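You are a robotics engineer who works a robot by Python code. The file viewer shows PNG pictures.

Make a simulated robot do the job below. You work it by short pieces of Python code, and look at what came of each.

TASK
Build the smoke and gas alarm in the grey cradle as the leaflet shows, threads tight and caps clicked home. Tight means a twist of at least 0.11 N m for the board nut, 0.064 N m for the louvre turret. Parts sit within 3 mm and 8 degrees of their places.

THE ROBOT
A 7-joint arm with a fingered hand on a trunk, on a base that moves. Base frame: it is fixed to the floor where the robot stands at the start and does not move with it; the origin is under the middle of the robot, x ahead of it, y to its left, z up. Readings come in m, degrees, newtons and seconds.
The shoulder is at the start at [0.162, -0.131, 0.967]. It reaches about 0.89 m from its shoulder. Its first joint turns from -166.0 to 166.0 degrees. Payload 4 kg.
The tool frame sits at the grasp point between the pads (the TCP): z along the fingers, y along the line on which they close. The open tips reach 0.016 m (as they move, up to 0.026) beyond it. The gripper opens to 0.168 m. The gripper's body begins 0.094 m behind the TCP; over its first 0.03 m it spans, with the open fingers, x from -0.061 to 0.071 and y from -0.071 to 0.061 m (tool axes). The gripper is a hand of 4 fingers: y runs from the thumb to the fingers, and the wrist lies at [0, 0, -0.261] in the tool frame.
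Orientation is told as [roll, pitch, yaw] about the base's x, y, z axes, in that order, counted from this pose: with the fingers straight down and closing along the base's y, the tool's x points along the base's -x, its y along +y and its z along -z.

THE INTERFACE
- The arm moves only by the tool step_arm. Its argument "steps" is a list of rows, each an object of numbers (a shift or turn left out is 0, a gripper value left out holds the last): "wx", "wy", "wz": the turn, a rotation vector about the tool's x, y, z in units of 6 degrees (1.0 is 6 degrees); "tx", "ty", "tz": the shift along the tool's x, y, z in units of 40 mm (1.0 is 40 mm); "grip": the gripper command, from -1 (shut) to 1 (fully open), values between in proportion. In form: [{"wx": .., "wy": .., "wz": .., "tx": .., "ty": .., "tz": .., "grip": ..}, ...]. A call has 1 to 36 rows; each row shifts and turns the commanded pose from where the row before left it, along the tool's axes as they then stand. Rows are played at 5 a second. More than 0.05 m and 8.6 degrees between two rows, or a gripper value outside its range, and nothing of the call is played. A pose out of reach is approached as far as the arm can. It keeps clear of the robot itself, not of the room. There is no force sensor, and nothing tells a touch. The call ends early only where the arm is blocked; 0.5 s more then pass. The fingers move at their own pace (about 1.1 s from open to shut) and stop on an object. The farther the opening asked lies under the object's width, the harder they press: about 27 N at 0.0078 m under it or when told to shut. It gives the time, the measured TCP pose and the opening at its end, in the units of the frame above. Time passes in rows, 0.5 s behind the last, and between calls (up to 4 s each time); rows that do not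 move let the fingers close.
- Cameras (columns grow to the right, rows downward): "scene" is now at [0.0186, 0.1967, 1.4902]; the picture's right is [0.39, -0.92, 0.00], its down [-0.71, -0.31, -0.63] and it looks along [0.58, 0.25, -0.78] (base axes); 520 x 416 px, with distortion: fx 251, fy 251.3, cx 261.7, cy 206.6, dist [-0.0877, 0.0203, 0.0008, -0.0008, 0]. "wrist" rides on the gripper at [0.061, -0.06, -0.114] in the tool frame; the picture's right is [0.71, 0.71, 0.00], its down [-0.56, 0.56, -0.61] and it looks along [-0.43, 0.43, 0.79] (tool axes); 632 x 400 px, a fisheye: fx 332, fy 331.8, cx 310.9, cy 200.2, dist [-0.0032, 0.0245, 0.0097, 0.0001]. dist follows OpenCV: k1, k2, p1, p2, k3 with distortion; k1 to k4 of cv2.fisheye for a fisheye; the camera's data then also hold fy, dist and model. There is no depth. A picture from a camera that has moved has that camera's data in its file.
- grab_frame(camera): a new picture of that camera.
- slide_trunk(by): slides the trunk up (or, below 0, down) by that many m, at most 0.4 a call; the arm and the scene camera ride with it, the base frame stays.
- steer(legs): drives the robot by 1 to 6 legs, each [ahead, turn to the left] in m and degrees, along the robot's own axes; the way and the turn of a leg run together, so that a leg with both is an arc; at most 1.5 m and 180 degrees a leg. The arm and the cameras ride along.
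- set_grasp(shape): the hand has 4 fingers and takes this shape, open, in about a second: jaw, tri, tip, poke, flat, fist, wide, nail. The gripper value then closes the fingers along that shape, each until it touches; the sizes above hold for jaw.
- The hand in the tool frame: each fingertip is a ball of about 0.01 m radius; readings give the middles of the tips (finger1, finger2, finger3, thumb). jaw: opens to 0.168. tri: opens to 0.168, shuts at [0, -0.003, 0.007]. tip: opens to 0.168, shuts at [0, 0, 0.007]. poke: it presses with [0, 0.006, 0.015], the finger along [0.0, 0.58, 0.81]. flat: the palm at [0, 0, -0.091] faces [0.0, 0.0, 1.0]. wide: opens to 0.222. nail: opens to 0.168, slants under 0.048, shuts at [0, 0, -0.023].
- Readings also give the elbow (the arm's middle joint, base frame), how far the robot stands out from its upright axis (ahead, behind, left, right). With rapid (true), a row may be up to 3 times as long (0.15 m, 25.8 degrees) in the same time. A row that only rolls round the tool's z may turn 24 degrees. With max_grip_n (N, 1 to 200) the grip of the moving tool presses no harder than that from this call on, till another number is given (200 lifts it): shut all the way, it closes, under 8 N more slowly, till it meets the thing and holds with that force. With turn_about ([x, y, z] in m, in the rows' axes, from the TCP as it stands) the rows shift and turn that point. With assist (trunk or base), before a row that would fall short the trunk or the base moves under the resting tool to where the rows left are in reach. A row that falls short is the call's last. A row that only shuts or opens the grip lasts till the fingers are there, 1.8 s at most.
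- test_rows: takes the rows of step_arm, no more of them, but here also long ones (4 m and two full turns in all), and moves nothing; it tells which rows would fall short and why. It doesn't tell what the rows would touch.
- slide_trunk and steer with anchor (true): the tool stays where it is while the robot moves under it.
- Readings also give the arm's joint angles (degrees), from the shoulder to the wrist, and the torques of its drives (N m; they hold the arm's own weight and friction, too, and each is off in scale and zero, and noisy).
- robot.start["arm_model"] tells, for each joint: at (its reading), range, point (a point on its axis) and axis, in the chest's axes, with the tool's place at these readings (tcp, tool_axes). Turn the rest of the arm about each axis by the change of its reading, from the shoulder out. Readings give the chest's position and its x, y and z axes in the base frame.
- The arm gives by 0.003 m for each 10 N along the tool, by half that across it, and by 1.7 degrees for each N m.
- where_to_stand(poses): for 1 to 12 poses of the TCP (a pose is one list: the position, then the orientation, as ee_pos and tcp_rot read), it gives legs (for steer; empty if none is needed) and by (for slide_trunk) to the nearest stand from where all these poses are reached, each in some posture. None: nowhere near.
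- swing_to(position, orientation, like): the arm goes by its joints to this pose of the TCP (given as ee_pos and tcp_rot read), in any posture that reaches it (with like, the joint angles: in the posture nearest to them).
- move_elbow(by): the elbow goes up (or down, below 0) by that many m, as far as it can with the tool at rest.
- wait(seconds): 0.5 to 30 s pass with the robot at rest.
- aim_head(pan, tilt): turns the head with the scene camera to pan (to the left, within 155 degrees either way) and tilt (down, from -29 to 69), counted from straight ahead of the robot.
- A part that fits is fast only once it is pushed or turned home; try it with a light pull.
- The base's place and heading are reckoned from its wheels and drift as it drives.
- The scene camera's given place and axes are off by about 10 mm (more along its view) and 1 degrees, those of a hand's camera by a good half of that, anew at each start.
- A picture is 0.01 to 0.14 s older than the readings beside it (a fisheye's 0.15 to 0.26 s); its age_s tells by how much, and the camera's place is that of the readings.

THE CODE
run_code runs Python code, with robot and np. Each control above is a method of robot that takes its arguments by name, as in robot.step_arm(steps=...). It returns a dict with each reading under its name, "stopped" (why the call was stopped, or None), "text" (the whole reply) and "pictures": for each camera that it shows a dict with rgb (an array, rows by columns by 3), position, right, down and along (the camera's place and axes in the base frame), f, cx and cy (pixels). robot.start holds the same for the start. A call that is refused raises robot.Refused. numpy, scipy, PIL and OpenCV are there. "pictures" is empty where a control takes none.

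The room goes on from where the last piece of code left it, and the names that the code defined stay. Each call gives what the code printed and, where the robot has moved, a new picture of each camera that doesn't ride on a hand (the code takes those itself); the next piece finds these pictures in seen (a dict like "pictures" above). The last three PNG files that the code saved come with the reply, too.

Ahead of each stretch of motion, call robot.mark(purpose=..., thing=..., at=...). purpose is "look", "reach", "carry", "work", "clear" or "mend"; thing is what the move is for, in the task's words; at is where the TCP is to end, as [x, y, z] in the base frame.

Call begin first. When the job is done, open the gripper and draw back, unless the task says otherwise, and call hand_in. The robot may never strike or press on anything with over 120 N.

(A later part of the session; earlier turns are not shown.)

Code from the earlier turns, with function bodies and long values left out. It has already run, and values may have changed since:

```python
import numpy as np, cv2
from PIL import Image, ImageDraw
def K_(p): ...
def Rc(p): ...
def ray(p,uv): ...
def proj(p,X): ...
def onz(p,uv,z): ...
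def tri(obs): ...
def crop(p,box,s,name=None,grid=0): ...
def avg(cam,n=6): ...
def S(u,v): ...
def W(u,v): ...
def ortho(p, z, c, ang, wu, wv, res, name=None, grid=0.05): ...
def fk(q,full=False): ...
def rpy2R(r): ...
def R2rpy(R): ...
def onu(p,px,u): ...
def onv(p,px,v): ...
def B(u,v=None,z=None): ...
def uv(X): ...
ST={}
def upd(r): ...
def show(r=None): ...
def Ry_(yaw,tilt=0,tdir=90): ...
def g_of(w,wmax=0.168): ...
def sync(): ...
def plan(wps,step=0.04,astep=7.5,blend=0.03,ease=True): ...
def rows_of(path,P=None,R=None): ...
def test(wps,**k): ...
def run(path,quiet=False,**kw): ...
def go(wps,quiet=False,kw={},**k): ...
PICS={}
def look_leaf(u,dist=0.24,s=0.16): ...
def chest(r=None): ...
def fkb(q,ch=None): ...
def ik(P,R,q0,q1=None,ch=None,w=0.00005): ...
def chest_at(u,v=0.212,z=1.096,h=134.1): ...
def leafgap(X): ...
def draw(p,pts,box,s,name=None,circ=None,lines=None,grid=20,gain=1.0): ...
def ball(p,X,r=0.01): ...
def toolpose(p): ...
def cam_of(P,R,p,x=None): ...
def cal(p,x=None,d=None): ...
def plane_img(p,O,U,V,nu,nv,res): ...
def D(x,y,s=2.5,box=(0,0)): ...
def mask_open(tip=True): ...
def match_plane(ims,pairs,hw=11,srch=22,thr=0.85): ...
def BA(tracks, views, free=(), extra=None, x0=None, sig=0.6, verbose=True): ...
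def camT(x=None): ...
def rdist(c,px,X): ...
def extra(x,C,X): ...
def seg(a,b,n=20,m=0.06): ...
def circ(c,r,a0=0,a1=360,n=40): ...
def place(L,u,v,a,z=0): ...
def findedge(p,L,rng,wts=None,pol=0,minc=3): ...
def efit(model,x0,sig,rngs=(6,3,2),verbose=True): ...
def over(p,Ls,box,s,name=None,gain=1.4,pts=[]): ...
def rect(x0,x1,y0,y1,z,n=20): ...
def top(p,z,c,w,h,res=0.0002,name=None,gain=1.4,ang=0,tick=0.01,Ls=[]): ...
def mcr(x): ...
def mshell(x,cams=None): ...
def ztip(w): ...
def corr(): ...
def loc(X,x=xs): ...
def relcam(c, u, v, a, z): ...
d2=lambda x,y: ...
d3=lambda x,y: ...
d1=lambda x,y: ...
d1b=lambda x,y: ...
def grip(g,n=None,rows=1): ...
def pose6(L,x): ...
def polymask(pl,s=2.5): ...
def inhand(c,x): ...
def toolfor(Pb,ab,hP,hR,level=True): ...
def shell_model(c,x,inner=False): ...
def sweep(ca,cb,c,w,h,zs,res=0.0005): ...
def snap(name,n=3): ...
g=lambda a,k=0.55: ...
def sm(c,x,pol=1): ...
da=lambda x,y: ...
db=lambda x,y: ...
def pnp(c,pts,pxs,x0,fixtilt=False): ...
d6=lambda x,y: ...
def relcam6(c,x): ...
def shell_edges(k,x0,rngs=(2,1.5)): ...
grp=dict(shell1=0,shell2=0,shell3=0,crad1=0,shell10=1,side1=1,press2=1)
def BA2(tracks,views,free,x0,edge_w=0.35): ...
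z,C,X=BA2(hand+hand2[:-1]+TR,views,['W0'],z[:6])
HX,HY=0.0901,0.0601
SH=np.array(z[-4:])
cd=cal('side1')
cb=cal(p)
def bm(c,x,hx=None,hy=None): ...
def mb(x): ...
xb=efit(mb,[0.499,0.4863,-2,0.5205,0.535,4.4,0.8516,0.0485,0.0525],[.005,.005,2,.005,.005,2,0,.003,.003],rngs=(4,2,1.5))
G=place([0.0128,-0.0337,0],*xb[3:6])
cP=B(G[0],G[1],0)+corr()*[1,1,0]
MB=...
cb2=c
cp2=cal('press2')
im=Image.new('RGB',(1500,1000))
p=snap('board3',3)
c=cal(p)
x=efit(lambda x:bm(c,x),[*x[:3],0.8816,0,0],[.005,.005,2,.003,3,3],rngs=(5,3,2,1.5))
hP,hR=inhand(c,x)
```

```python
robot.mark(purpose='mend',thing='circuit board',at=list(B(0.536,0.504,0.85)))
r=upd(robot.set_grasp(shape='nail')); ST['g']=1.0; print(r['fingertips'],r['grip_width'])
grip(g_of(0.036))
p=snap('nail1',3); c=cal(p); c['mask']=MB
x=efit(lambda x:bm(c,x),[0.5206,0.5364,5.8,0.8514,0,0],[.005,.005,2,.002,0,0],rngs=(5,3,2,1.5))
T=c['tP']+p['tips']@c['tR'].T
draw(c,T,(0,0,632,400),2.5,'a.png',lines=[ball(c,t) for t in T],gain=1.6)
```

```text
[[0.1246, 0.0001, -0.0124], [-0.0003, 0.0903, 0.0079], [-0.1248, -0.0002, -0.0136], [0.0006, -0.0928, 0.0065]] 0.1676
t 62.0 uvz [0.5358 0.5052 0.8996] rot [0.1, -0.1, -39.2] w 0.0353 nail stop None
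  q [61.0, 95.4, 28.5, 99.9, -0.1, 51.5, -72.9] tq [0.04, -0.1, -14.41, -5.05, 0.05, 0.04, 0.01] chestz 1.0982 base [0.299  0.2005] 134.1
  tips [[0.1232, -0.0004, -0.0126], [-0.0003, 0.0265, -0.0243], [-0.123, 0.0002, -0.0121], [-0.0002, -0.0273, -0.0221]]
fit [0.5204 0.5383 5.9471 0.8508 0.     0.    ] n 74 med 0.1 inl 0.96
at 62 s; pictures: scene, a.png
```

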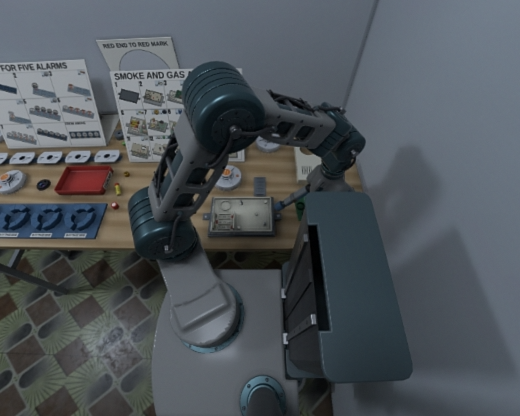

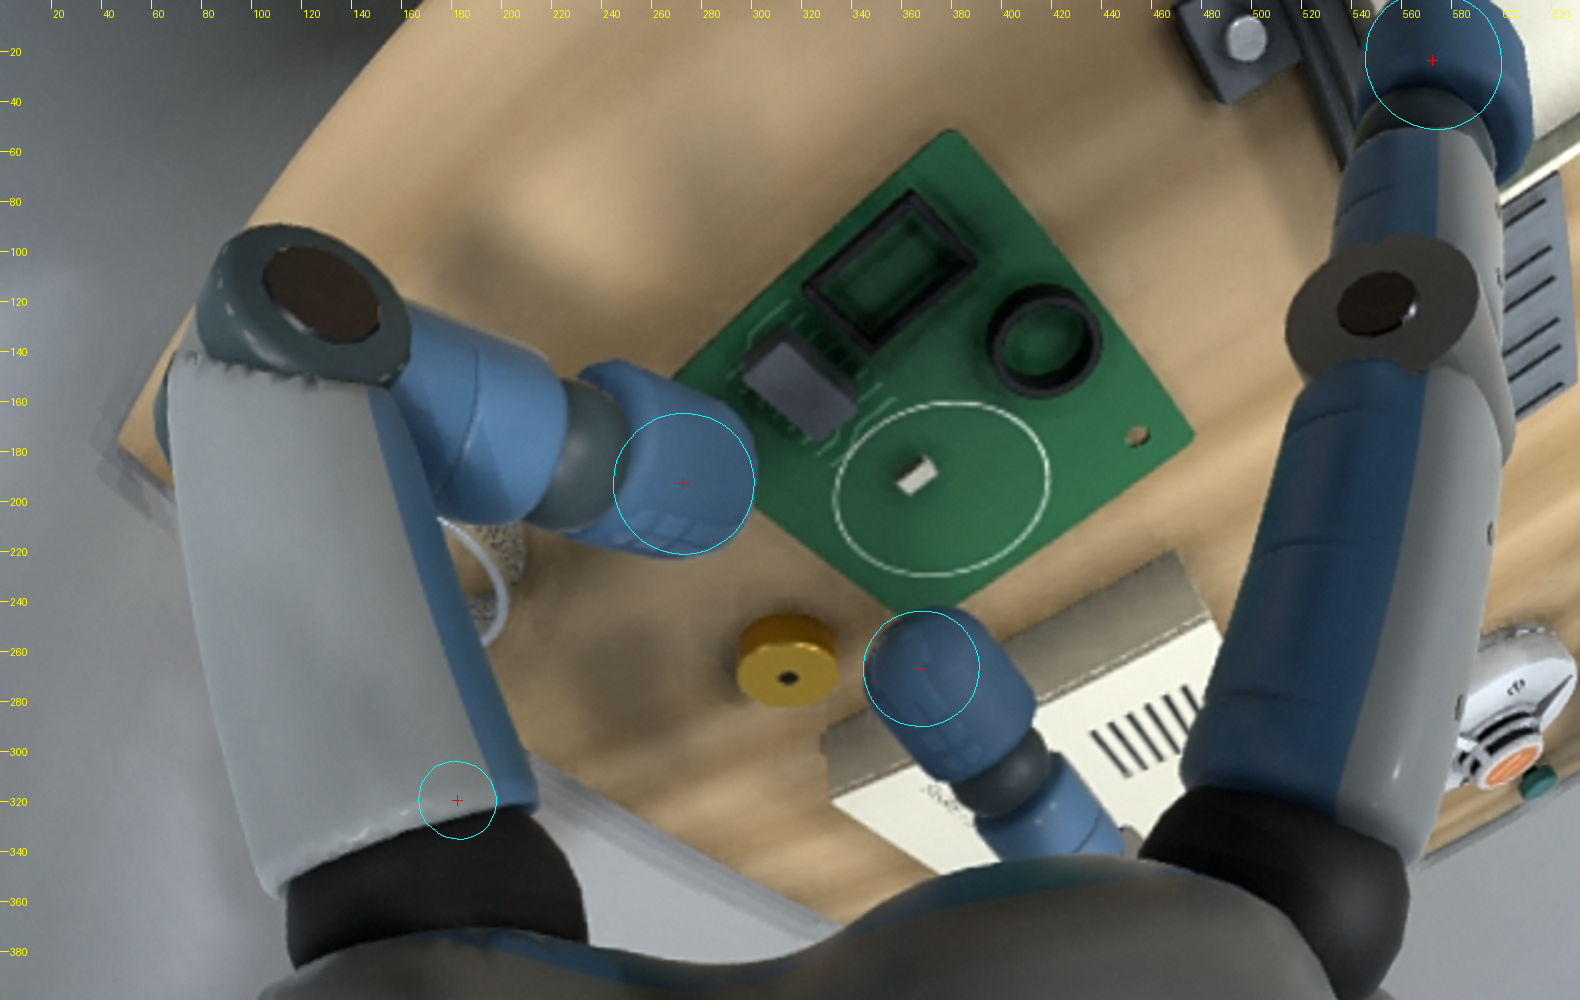

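```python
r=upd(robot.set_grasp(shape='tip')); ST['g']=1.0
G=place([0.0128,-0.0337,0],0.5205,0.5378,5.9)
cP=B(G[0],G[1],0)+corr()*[1,1,0]
grip(g_of(0.038))
go([dict(P=cP+[0,0,0.875],step=0.012),dict(P=cP+[0,0,0.867],step=0.005)])
print(ST['r']['fingertips'])
R=ST['cR']
run([(cP+[0,0,0.8662],R,g_of(0.032)),(cP+[0,0,0.8654],R,g_of(0.026)),(cP+[0,0,0.8648],R,g_of(0.020)),(cP+[0,0,0.8648],R,g_of(0.014)),(cP+[0,0,0.8648],R,g_of(0.014))])
print(ST['r']['fingertips'])
p=snap('board4',3); c=cal(p); c['mask']=MB
x=efit(lambda x:bm(c,x),[0.5205,0.5378,5.9,0.8514,0,0],[.005,.005,2,.002,2,2],rngs=(5,3,2,1.5))
T=c['tP']+p['tips']@c['tR'].T
draw(c,T,(200,80,450,290),6,'a.png',lines=[ball(c,t) for t in T],gain=2)
```

```text
t 65.3 uvz [0.5358 0.5052 0.8996] rot [0.1, -0.1, -39.2] w 0.036 tip stop None
  q [61.0, 95.4, 28.5, 99.9, -0.1, 51.5, -72.9] tq [0.06, -0.17, -14.58, -5.07, 0.04, 0.02, 0.0] chestz 1.0982 base [0.299  0.2005] 134.1
  tips [[0.1213, -0.0001, -0.0094], [0.0003, 0.0157, 0.0012], [-0.1216, -0.0001, -0.0099], [0.0, -0.0196, 0.0028]]
t 66.7 uvz [0.5363 0.5057 0.8701] rot [0.2, -0.2, -39.2] w 0.0394 tip stop None
  q [61.1, 95.5, 32.5, 100.6, -0.2, 46.7, -73.0] tq [0.46, 0.63, -13.67, -3.54, 0.25, 0.02, -0.02] chestz 1.0983 base [0.299  0.2005] 134.1
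  err uvz mm [0.3 0.9 3.1] deg [ 0.22 -0.18  0.06]
[[0.1234, -0.0002, -0.0137], [0.0003, 0.0286, 0.0063], [-0.1243, 0.0, -0.0127], [-0.0006, -0.029, 0.006]]
t 68.2 uvz [0.5363 0.505  0.8661] rot [0.1, 0.0, -39.4] w 0.0319 tip stop None
  q [61.1, 95.4, 32.9, 100.6, 0.0, 46.4, -73.0] tq [0.06, -0.35, -13.71, -4.31, 0.04, -0.08, 0.0] chestz 1.0983 base [0.299  0.2005] 134.1
  err uvz mm [0.2 0.3 1.3] deg [ 0.1   0.01 -0.14]
[[0.1024, 0.0004, 0.0029], [-0.0003, 0.0176, 0.0032], [-0.1013, 0.0005, 0.0028], [0.0001, -0.0192, 0.0032]]
fit [ 0.5203  0.5369  5.9205  0.8511 -0.3337 -0.2764] n 87 med 0.1 inl 1.0
at 68 s; pictures: scene, a.png
```

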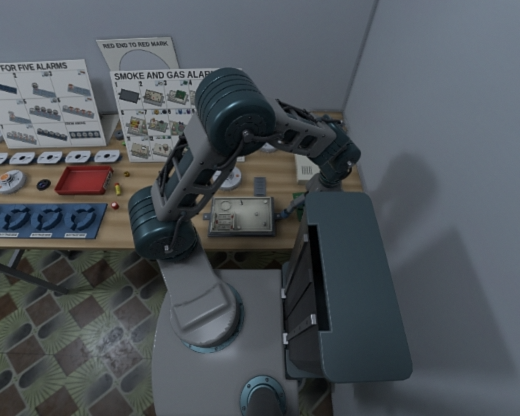

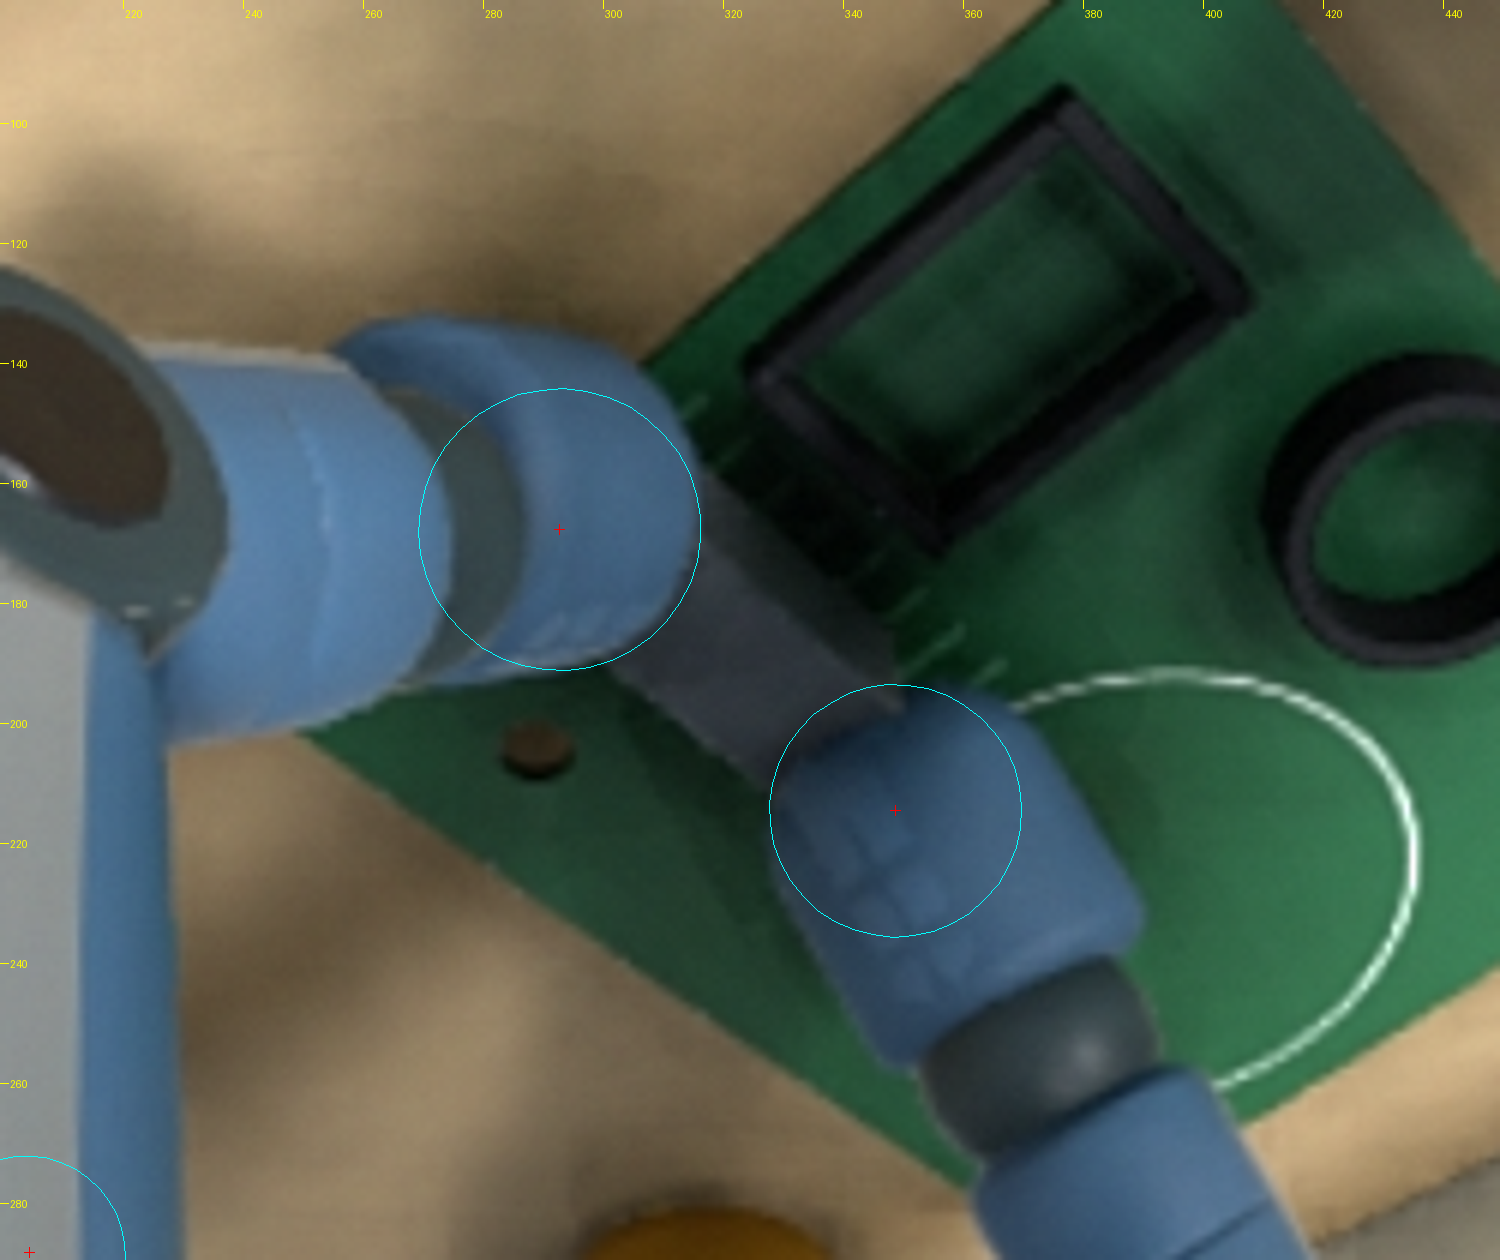

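```python
robot.mark(purpose='carry',thing='circuit board',at=list(B(0.349,0.464,0.888)))
go(dict(P=ST['cP']+[0,0,0.022],step=0.008))
print(ST['r']['fingertips'])
p=snap('board5',3); c=cal(p); c['mask']=MB
crop(p['rgb']*1.6,(0,0,632,400),2.5,'a.png')
```

```text
t 69.7 uvz [0.5356 0.5052 0.8871] rot [0.1, 0.0, -39.4] w 0.0311 tip stop None
  q [61.2, 95.3, 30.2, 100.2, -0.1, 49.5, -73.0] tq [0.18, -0.08, -14.99, -5.02, 0.09, 0.1, 0.01] chestz 1.0982 base [0.299  0.2005] 134.1
  err uvz mm [-0.4  0.5  0.3] deg [ 0.1   0.01 -0.14]
[[0.0978, -0.0001, 0.005], [-0.0003, 0.0176, 0.0032], [-0.0972, -0.0006, 0.0049], [0.0002, -0.0201, 0.0048]]
at 70 s; pictures: scene, a.png
```

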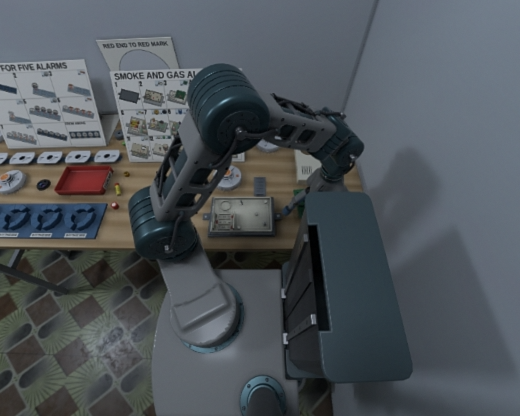

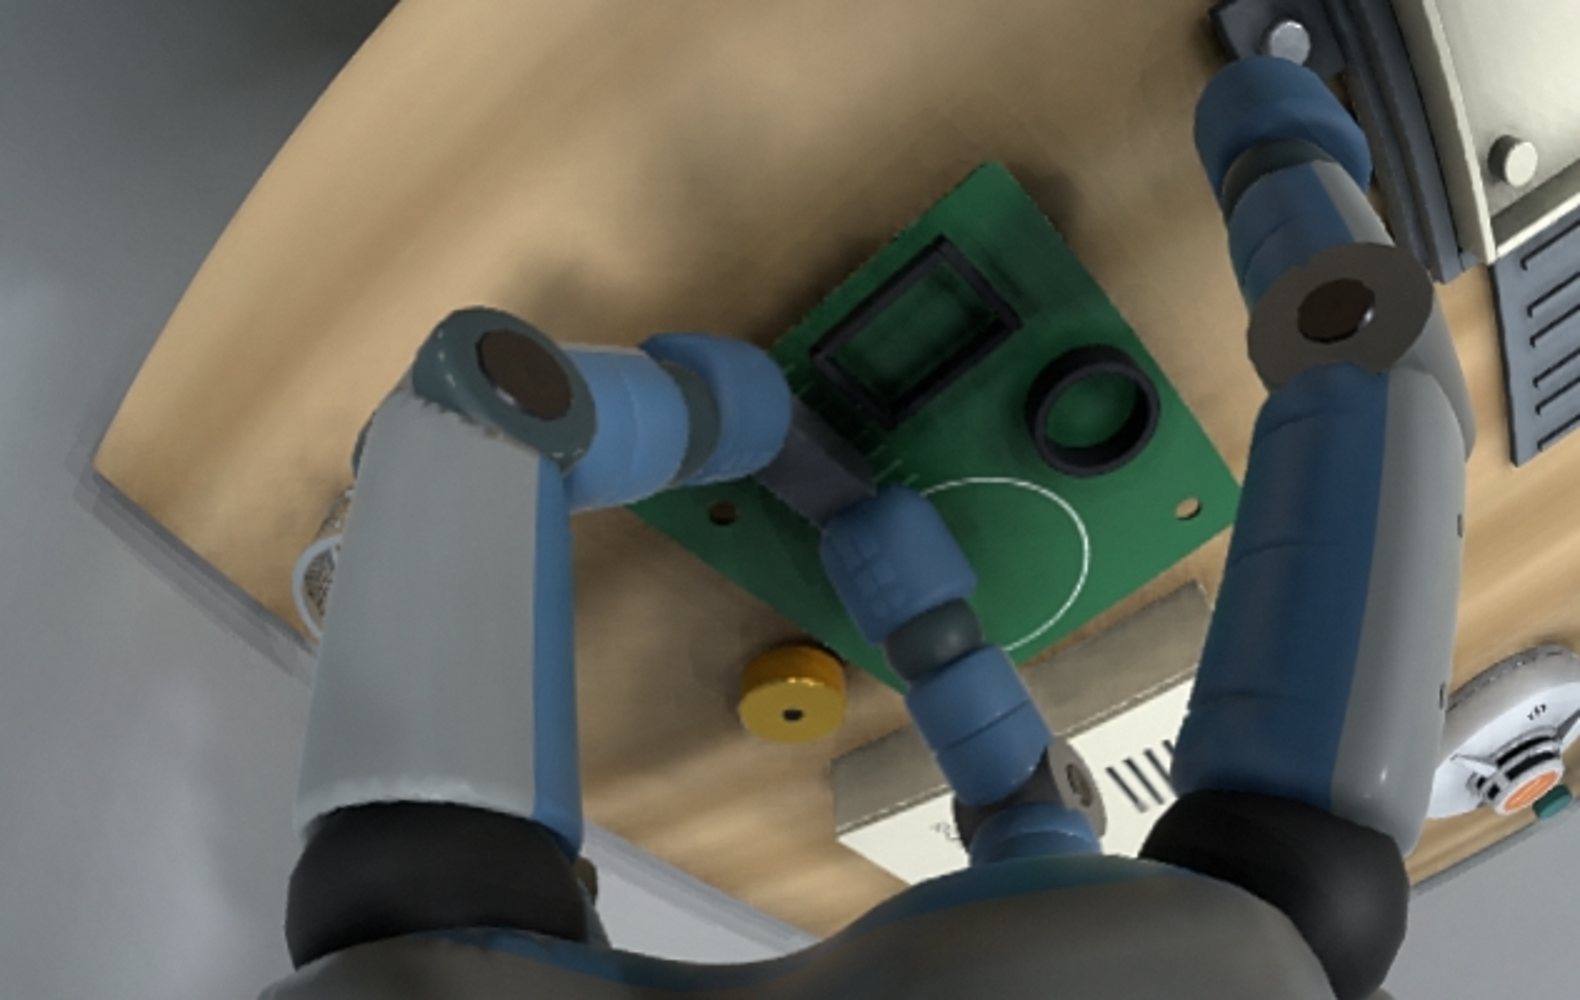

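```python
MB=polymask([[(280,1000),(290,800),(350,420),(440,290),(800,330),(800,470),(590,520),(590,1000)],[(810,480),(990,480),(1130,860),(940,860),(810,600)],[(1180,40),(1380,40),(1490,450),(1420,1000),(1140,1000),(1225,540),(1240,300)]]); c['mask']=MB
x=efit(lambda x:bm(c,x),[0.5203,0.5369,5.9,0.872,0,0],[.005,.005,2,.003,3,3],rngs=(5,3,2,1.5)); hP,hR=inhand(c,x); print(hP,hR)
def S2B(x,y,z=0): return place([x,y,z],SH[0],SH[1],SH[2],SH[3])
Pt,Rt=toolfor(S2B(0.0331,-0.0001,0.0145),SH[2],hP,hR); print(uv(Pt),R2rpy(Rt))
cc_=corr()*[1,1,0]
go([dict(P=[ST['cP'][0],ST['cP'][1],0.912],step=0.02),dict(P=Pt+cc_+[0,0,0.01],R=Rt,step=0.03),dict(P=Pt+cc_,step=0.012)])
p=snap('board6',3); c=cal(p); c['mask']=MB
crop(p['rgb']*1.6,(0,0,632,400),2.5,'a.png')
```

```text
fit [ 0.5202  0.5371  5.8382  0.872  -1.029  -0.599 ] n 77 med 0.08 inl 1.0
[0.0129 0.0332 0.0158] [[-0.9999  0.0043  0.0093]
 [ 0.0045  0.9998  0.0189]
 [-0.0092  0.0189 -0.9998]]
[0.349  0.4643 0.902 ] [  1.0827   0.5337 -46.0214]
t 72.2 uvz [0.3504 0.4639 0.9034] rot [1.0, 0.6, -45.9] w 0.031 tip stop None
  q [38.7, 108.6, 6.8, 131.6, -1.4, 41.6, -56.3] tq [0.05, -0.44, -9.62, -4.29, -0.09, 0.11, 0.06] chestz 1.0982 base [0.299  0.2005] 134.1
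  err uvz mm [1.  0.1 1.4] deg [-0.08  0.07  0.12]
at 72 s; pictures: scene, a.png
```

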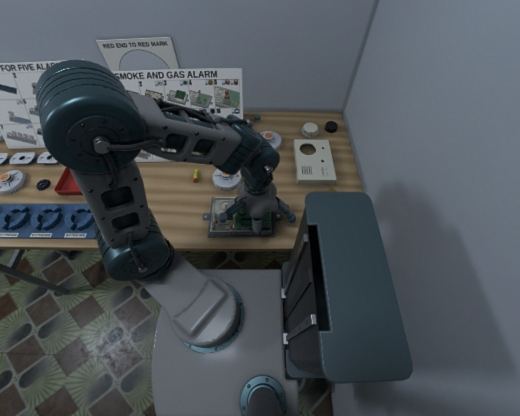

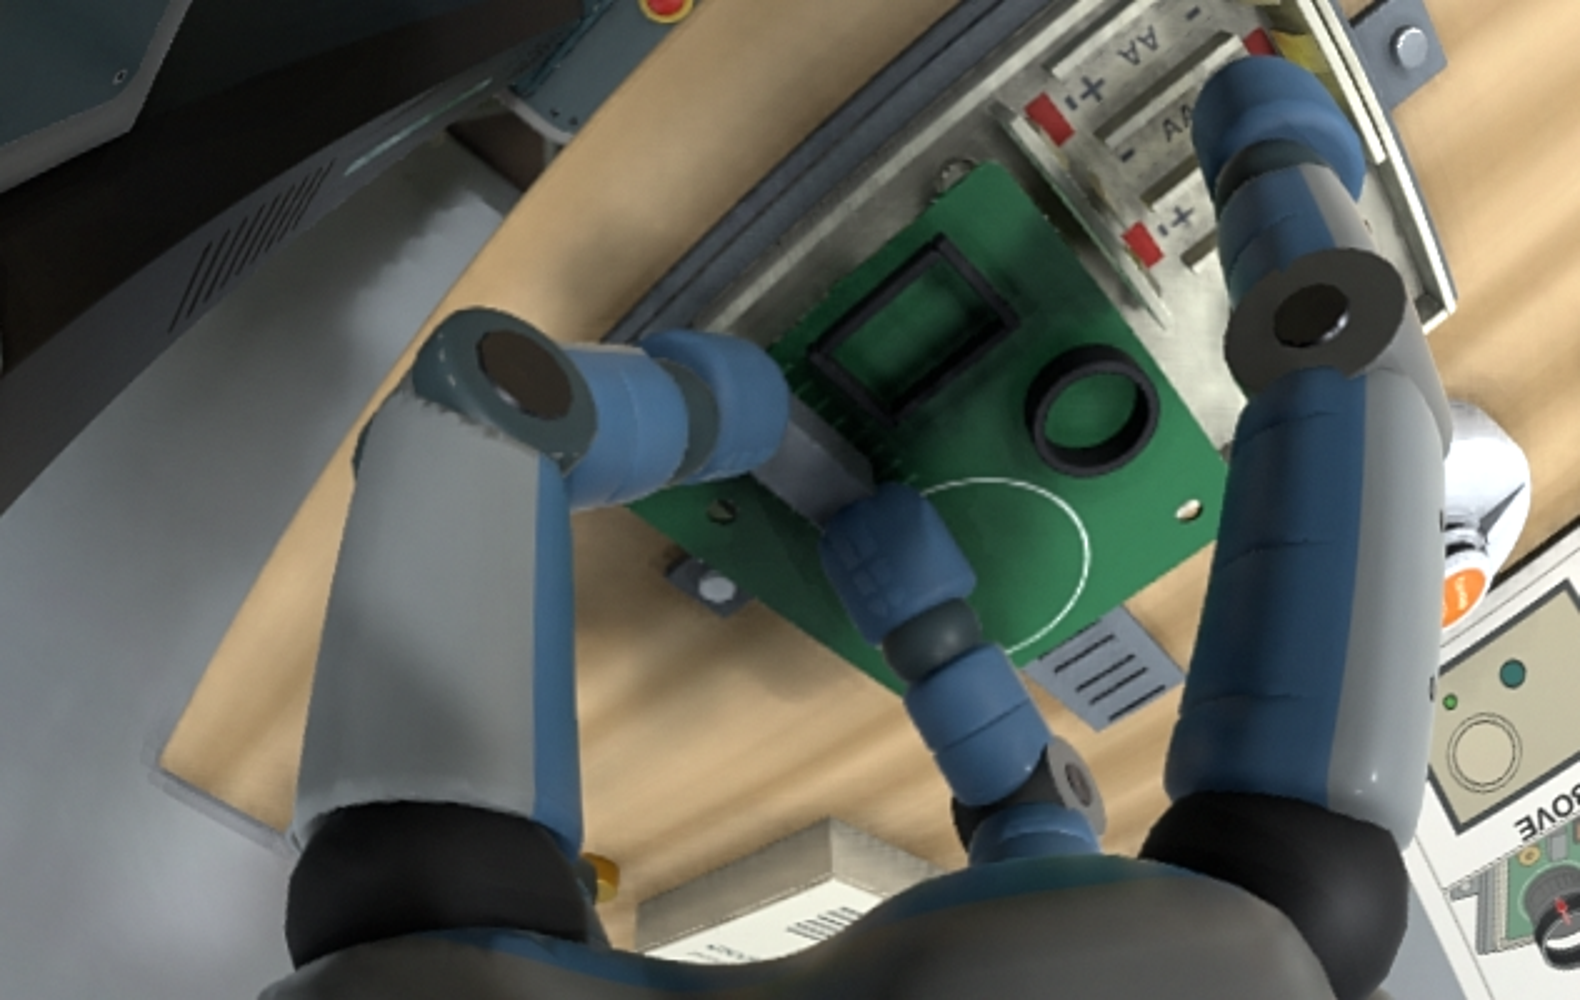

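```python
SA=z[-8:-4]
REL={k:relcam(cal(k),*(SA if gi==0 else SH)) for k,gi in grp.items()}
for k in REL: REL[k]['mask']=PICS[k].get('mask')
RED=dict(wts=[1,-0.6,-0.4])
def reds(x): # xa,xb,y0,dy,hw,hh,z
    xa,xb,y0,dy,hw,hh,zz=x
    return [L for cx,cy in ((xa,y0),(xb,y0-dy),(xa,y0-2*dy)) for L in rect(cx-hw,cx+hw,cy-hh,cy+hh,zz,6)]
xr=efit(lambda x:[(REL[k],L,RED) for k in ('shell1','shell2','shell3','shell10','press2') for L in reds(x)],[-0.029,-0.0755,-0.0055,0.018,0.0026,0.0053,-0.009],[.003]*7,rngs=(4,2,1.5))
xsw=efit(lambda x:[(REL[k],circ((sg*x[0]+x[1],x[2],x[3]),x[4],n=24),dict(wts=[.33]*3)) for k,sg in (('shell10',-1),('shell10',1),('side1',1),('press2',-1))],[0.1128,0,0.0005,-0.0152,0.0043],[.002,.002,.002,.002,.001],rngs=(2,1.5))
def shell_feats(c,x,marks=True):
    out=[(c,place(L,*x),dict(wts=[.33]*3,pol=1)) for L in rect(-HX,HX,-HY,HY,0,40)]
    if marks: out+=[(c,place(L,*x),dict(wts=[1,-0.6,-0.4],minc=6)) for L in reds(xr)]
    out+=[(c,place(circ((sg*xsw[0]+xsw[1],xsw[2],xsw[3]),xsw[4],n=20),*x),dict(wts=[.33]*3,pol=1,minc=6)) for sg in (-1,1)]
    return out
c6=cal('board6'); MBd=MB.copy(); cv2.fillPoly(MBd,[(np.array([(990,150),(1260,500),(900,720),(610,510)])/2.5).astype(np.int32)],0); c6['mask']=MBd
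s6=efit(lambda x:shell_feats(c6,x),SH,[.003,.003,.2,.002],rngs=(4,2,1.5))
cb6=dict(c6); cb6['mask']=MB
b6=efit(lambda x:[(cb6,L,dict(wts=[-1,1,0])) for _,L,_ in bm(cb6,x)],[*S2B(0.034,0,0.016)[:2],SH[2],0.888,0,0],[.005,.005,2,.002,1,1],rngs=(4,2,1.5)); print(inhand(cb6,b6))
def inshell(X,s): return place(np.array(X)-[s[0],s[1],s[3]],0,0,-s[2])
print(inshell(pose6([(-0.0358,0.040,0),(0.0358,-0.0343,0)],b6),s6),'studs (-0.0031,0.0398) (0.0692,-0.0342)')
over(c6,[L for _,L,_ in shell_feats(c6,s6)]+[L for _,L,_ in bm(c6,b6)]+[pose6(circ(h,0.0031,n=16),b6) for h in [(-0.0358,0.040,0),(0.0358,-0.0343,0)]],(230,0,610,300),4,'a.png')
```

```text
fit [-0.029  -0.0753 -0.0062  0.018   0.0026  0.0054 -0.0092] n 347 med 0.16 inl 1.0
fit [ 0.1121 -0.0003  0.0003 -0.0151  0.0045] n 93 med 0.38 inl 0.88
fit [ 0.3041  0.4989 -1.0221  0.8701] n 111 med 0.23 inl 0.99
fit [ 0.3379  0.497  -0.7222  0.8889  0.8009 -0.3474] n 73 med 0.08 inl 0.99
(array([0.0128, 0.0332, 0.0156]), array([[-0.9999,  0.0032,  0.0159],
       [ 0.0033,  1.    ,  0.0031],
       [-0.0159,  0.0031, -0.9999]]))
[[-0.0022  0.0385  0.0191]
 [ 0.0698 -0.0354  0.0185]] studs (-0.0031,0.0398) (0.0692,-0.0342)
at 72 s; pictures: a.png
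```

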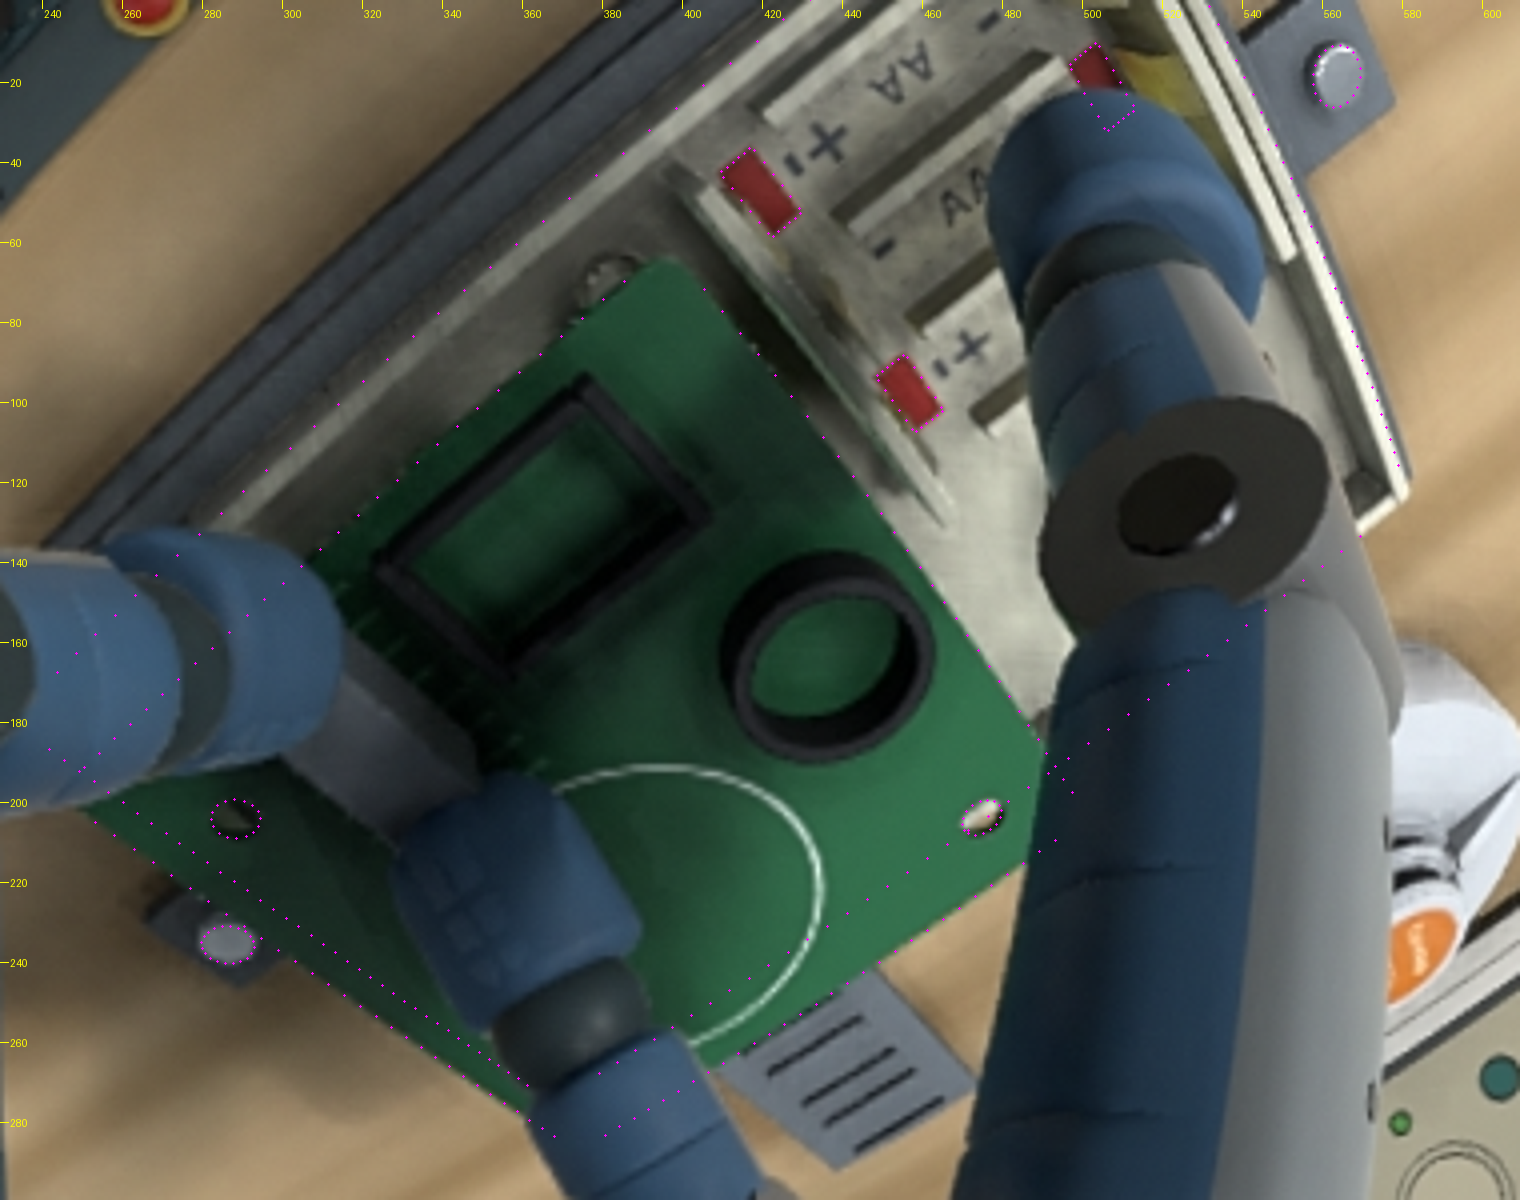

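```python
for n,obs in dict(FR=[(REL['shell1'],d1(591,789)),(REL['shell2'],d2(80,225)),(REL['crad1'],d3(164,792)),(REL['side1'],da(862,1018)),(REL['shell10'],D(938-0,0)) ][:4],FRb=[(REL['shell1'],d1(622,727)),(REL['shell2'],d2(115,137)),(REL['crad1'],d3(127,769))],BL=[(REL['shell1'],d1b(952,718)),(REL['shell2'],d2(1226,236))],BLb=[(REL['shell1'],d1b(942,678)),(REL['shell2'],d2(1208,147))]).items():
    X,e=tri(obs);print(n,uv(X),e)
go(dict(P=ST['cP']+B(-0.0008,0.0012,-0.0072),step=0.004))
def board_check(name,z):
    p=snap(name,3);c=cal(p);c['mask']=MBd
    s=efit(lambda x:shell_feats(c,x),SH,[.003,.003,.2,.002],rngs=(4,2,1.5))
    cb=dict(c);cb['mask']=MB
    P=c['tP']+c['tR']@hP
    b=efit(lambda x:[(cb,L,dict(wts=[-1,1,0])) for _,L,_ in bm(cb,x)],[*uv(P)[:2],SH[2],P[2],0,0],[.003,.003,1,.001,1,1],rngs=(4,2,1.5))
    print(inshell(pose6([(-0.0358,0.040,0),(0.0358,-0.0343,0)],b),s))
    over(c,[L for _,L,_ in shell_feats(c,s)]+[L for _,L,_ in bm(c,b)],(230,0,610,300),4,'a.png',gain=1.8)
    return c,s,b
c,s,b=board_check('board7',0)
```

```text
FR [ 0.0695 -0.0341  0.0074] [0.0002, 0.0005, 0.0002, 0.0002]
FRb [ 0.069  -0.034  -0.0046] [0.0004, 0.0002, 0.0003]
BL [-0.0032  0.0393  0.0088] [0.0001, 0.0001]
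BLb [-0.0032  0.0398 -0.004 ] [0.0, 0.0]
t 73.1 uvz [0.3494 0.4658 0.8959] rot [1.0, 0.6, -45.9] w 0.031 tip stop None
  q [38.7, 108.3, 7.9, 131.9, -1.4, 40.2, -56.0] tq [-0.35, -0.24, -9.08, -4.05, -0.03, -0.04, 0.04] chestz 1.0982 base [0.299  0.2005] 134.1
  err uvz mm [0.8 0.8 1.1] deg [-0.08  0.07  0.12]
fit [ 0.3044  0.499  -0.863   0.8697] n 130 med 0.2 inl 1.0
fit [ 0.3368  0.4988 -0.7208  0.8812  0.6999 -0.2046] n 76 med 0.08 inl 0.99
[[-0.0035  0.0402  0.0119]
 [ 0.0683 -0.0339  0.0112]]
at 73 s; pictures: scene, a.png
```

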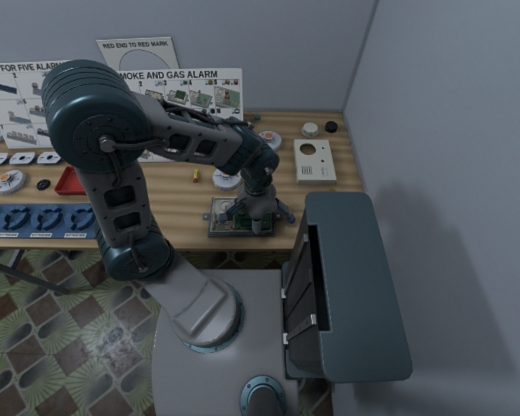

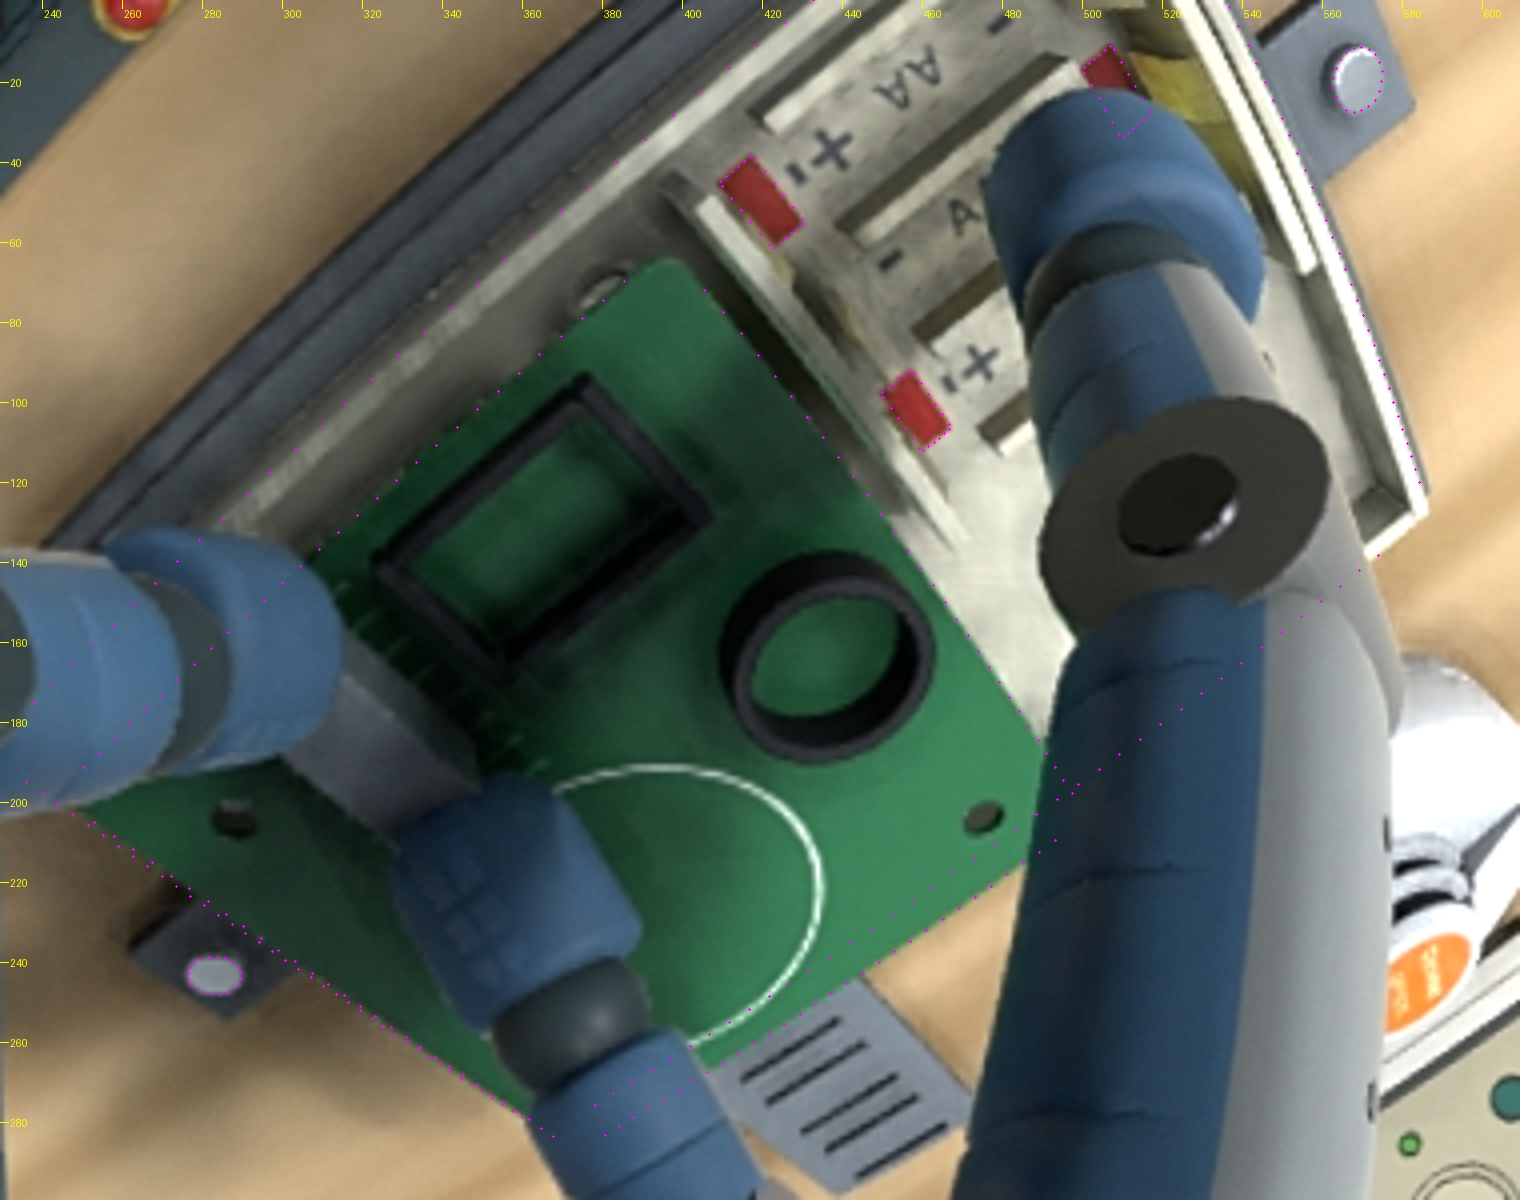

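```python
go(dict(P=ST['cP']+B(0.0006,-0.0003,-0.005),step=0.003))
c,s,b=board_check('board8',0)
```

```text
t 73.9 uvz [0.3501 0.4653 0.8908] rot [1.0, 0.6, -45.9] w 0.031 tip stop None
  q [38.8, 108.2, 8.9, 132.1, -1.4, 39.1, -56.2] tq [0.67, 0.05, -9.75, -4.42, 0.06, -0.09, -0.01] chestz 1.0982 base [0.299  0.2005] 134.1
  err uvz mm [0.9 0.6 1. ] deg [-0.08  0.07  0.12]
fit [ 0.3045  0.4987 -0.9826  0.87  ] n 159 med 0.22 inl 0.96
fit [ 0.3372  0.4981 -0.8413  0.8756  0.6942 -0.36  ] n 70 med 0.09 inl 0.97
[[-0.0032  0.0398  0.0058]
 [ 0.0686 -0.0343  0.0054]]
at 74 s; pictures: scene, a.png
```

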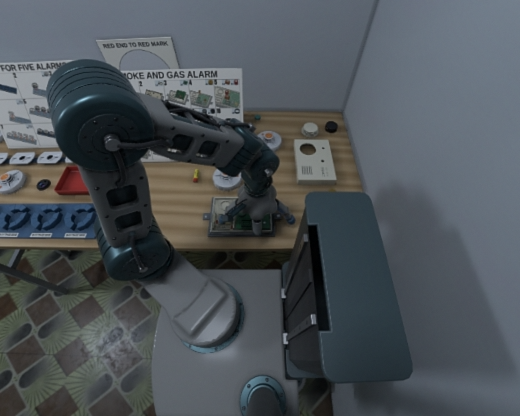

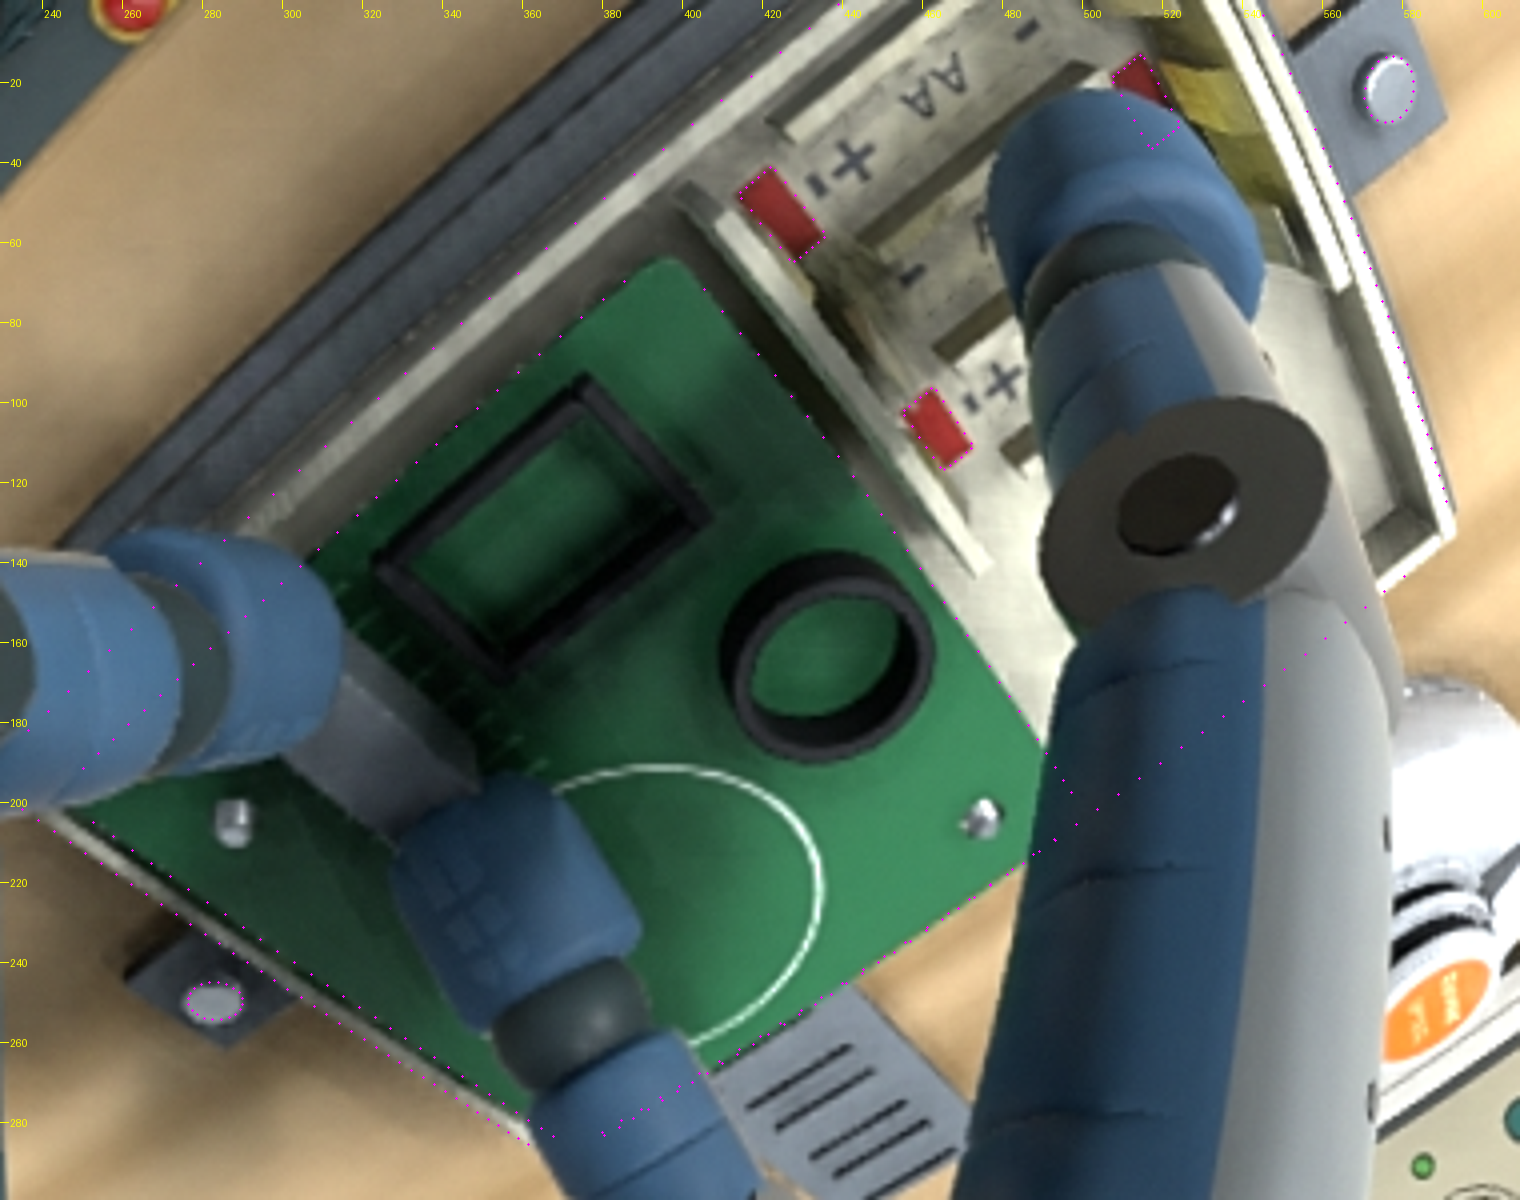

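```python
go(dict(P=ST['cP']+B(0,0,-0.0055),step=0.003))
robot.mark(purpose='clear',thing='circuit board',at=list(B(0.35,0.465,0.925)))
P=ST['cP'].copy();R=ST['cR']
run([(P+[0,0,0.001],R,g_of(0.028)),(P+[0,0,0.002],R,g_of(0.038)),(P+[0,0,0.003],R,g_of(0.040)),(P+[0,0,0.004],R,g_of(0.040))],quiet=True)
go(dict(P=P+B(-0.01,0.005,0.04),R=Ry_(-45.8),g=g_of(0.06),step=0.02))
p=snap('board9',3); c=cal(p); crop(p['rgb']*1.6,(0,0,632,400),2.5,'a.png')
```

```text
t 74.7 uvz [0.3497 0.4659 0.8848] rot [1.0, 0.6, -45.9] w 0.031 tip stop None
  q [38.8, 108.3, 9.7, 132.4, -1.4, 37.9, -56.2] tq [0.29, -0.5, -9.44, -4.28, 0.14, -0.04, 0.0] chestz 1.0982 base [0.299  0.2005] 134.1
  err uvz mm [0.5 1.2 0.5] deg [-0.08  0.07  0.12]
  err uvz mm [1.7 1.5 0.8] deg [-0.08  0.07  0.12]
t 77.1 uvz [0.339  0.4708 0.926 ] rot [0.0, 0.1, -46.0] w 0.0602 tip stop None
  q [37.1, 106.2, 3.3, 130.3, 0.1, 46.5, -53.3] tq [0.77, -0.3, -8.46, -4.8, 0.09, 0.06, -0.06] chestz 1.0982 base [0.299  0.2005] 134.1
  err uvz mm [-0.2  1.1  1.7] deg [ 0.   0.1 -0.2]
at 77 s; pictures: scene, a.png
```

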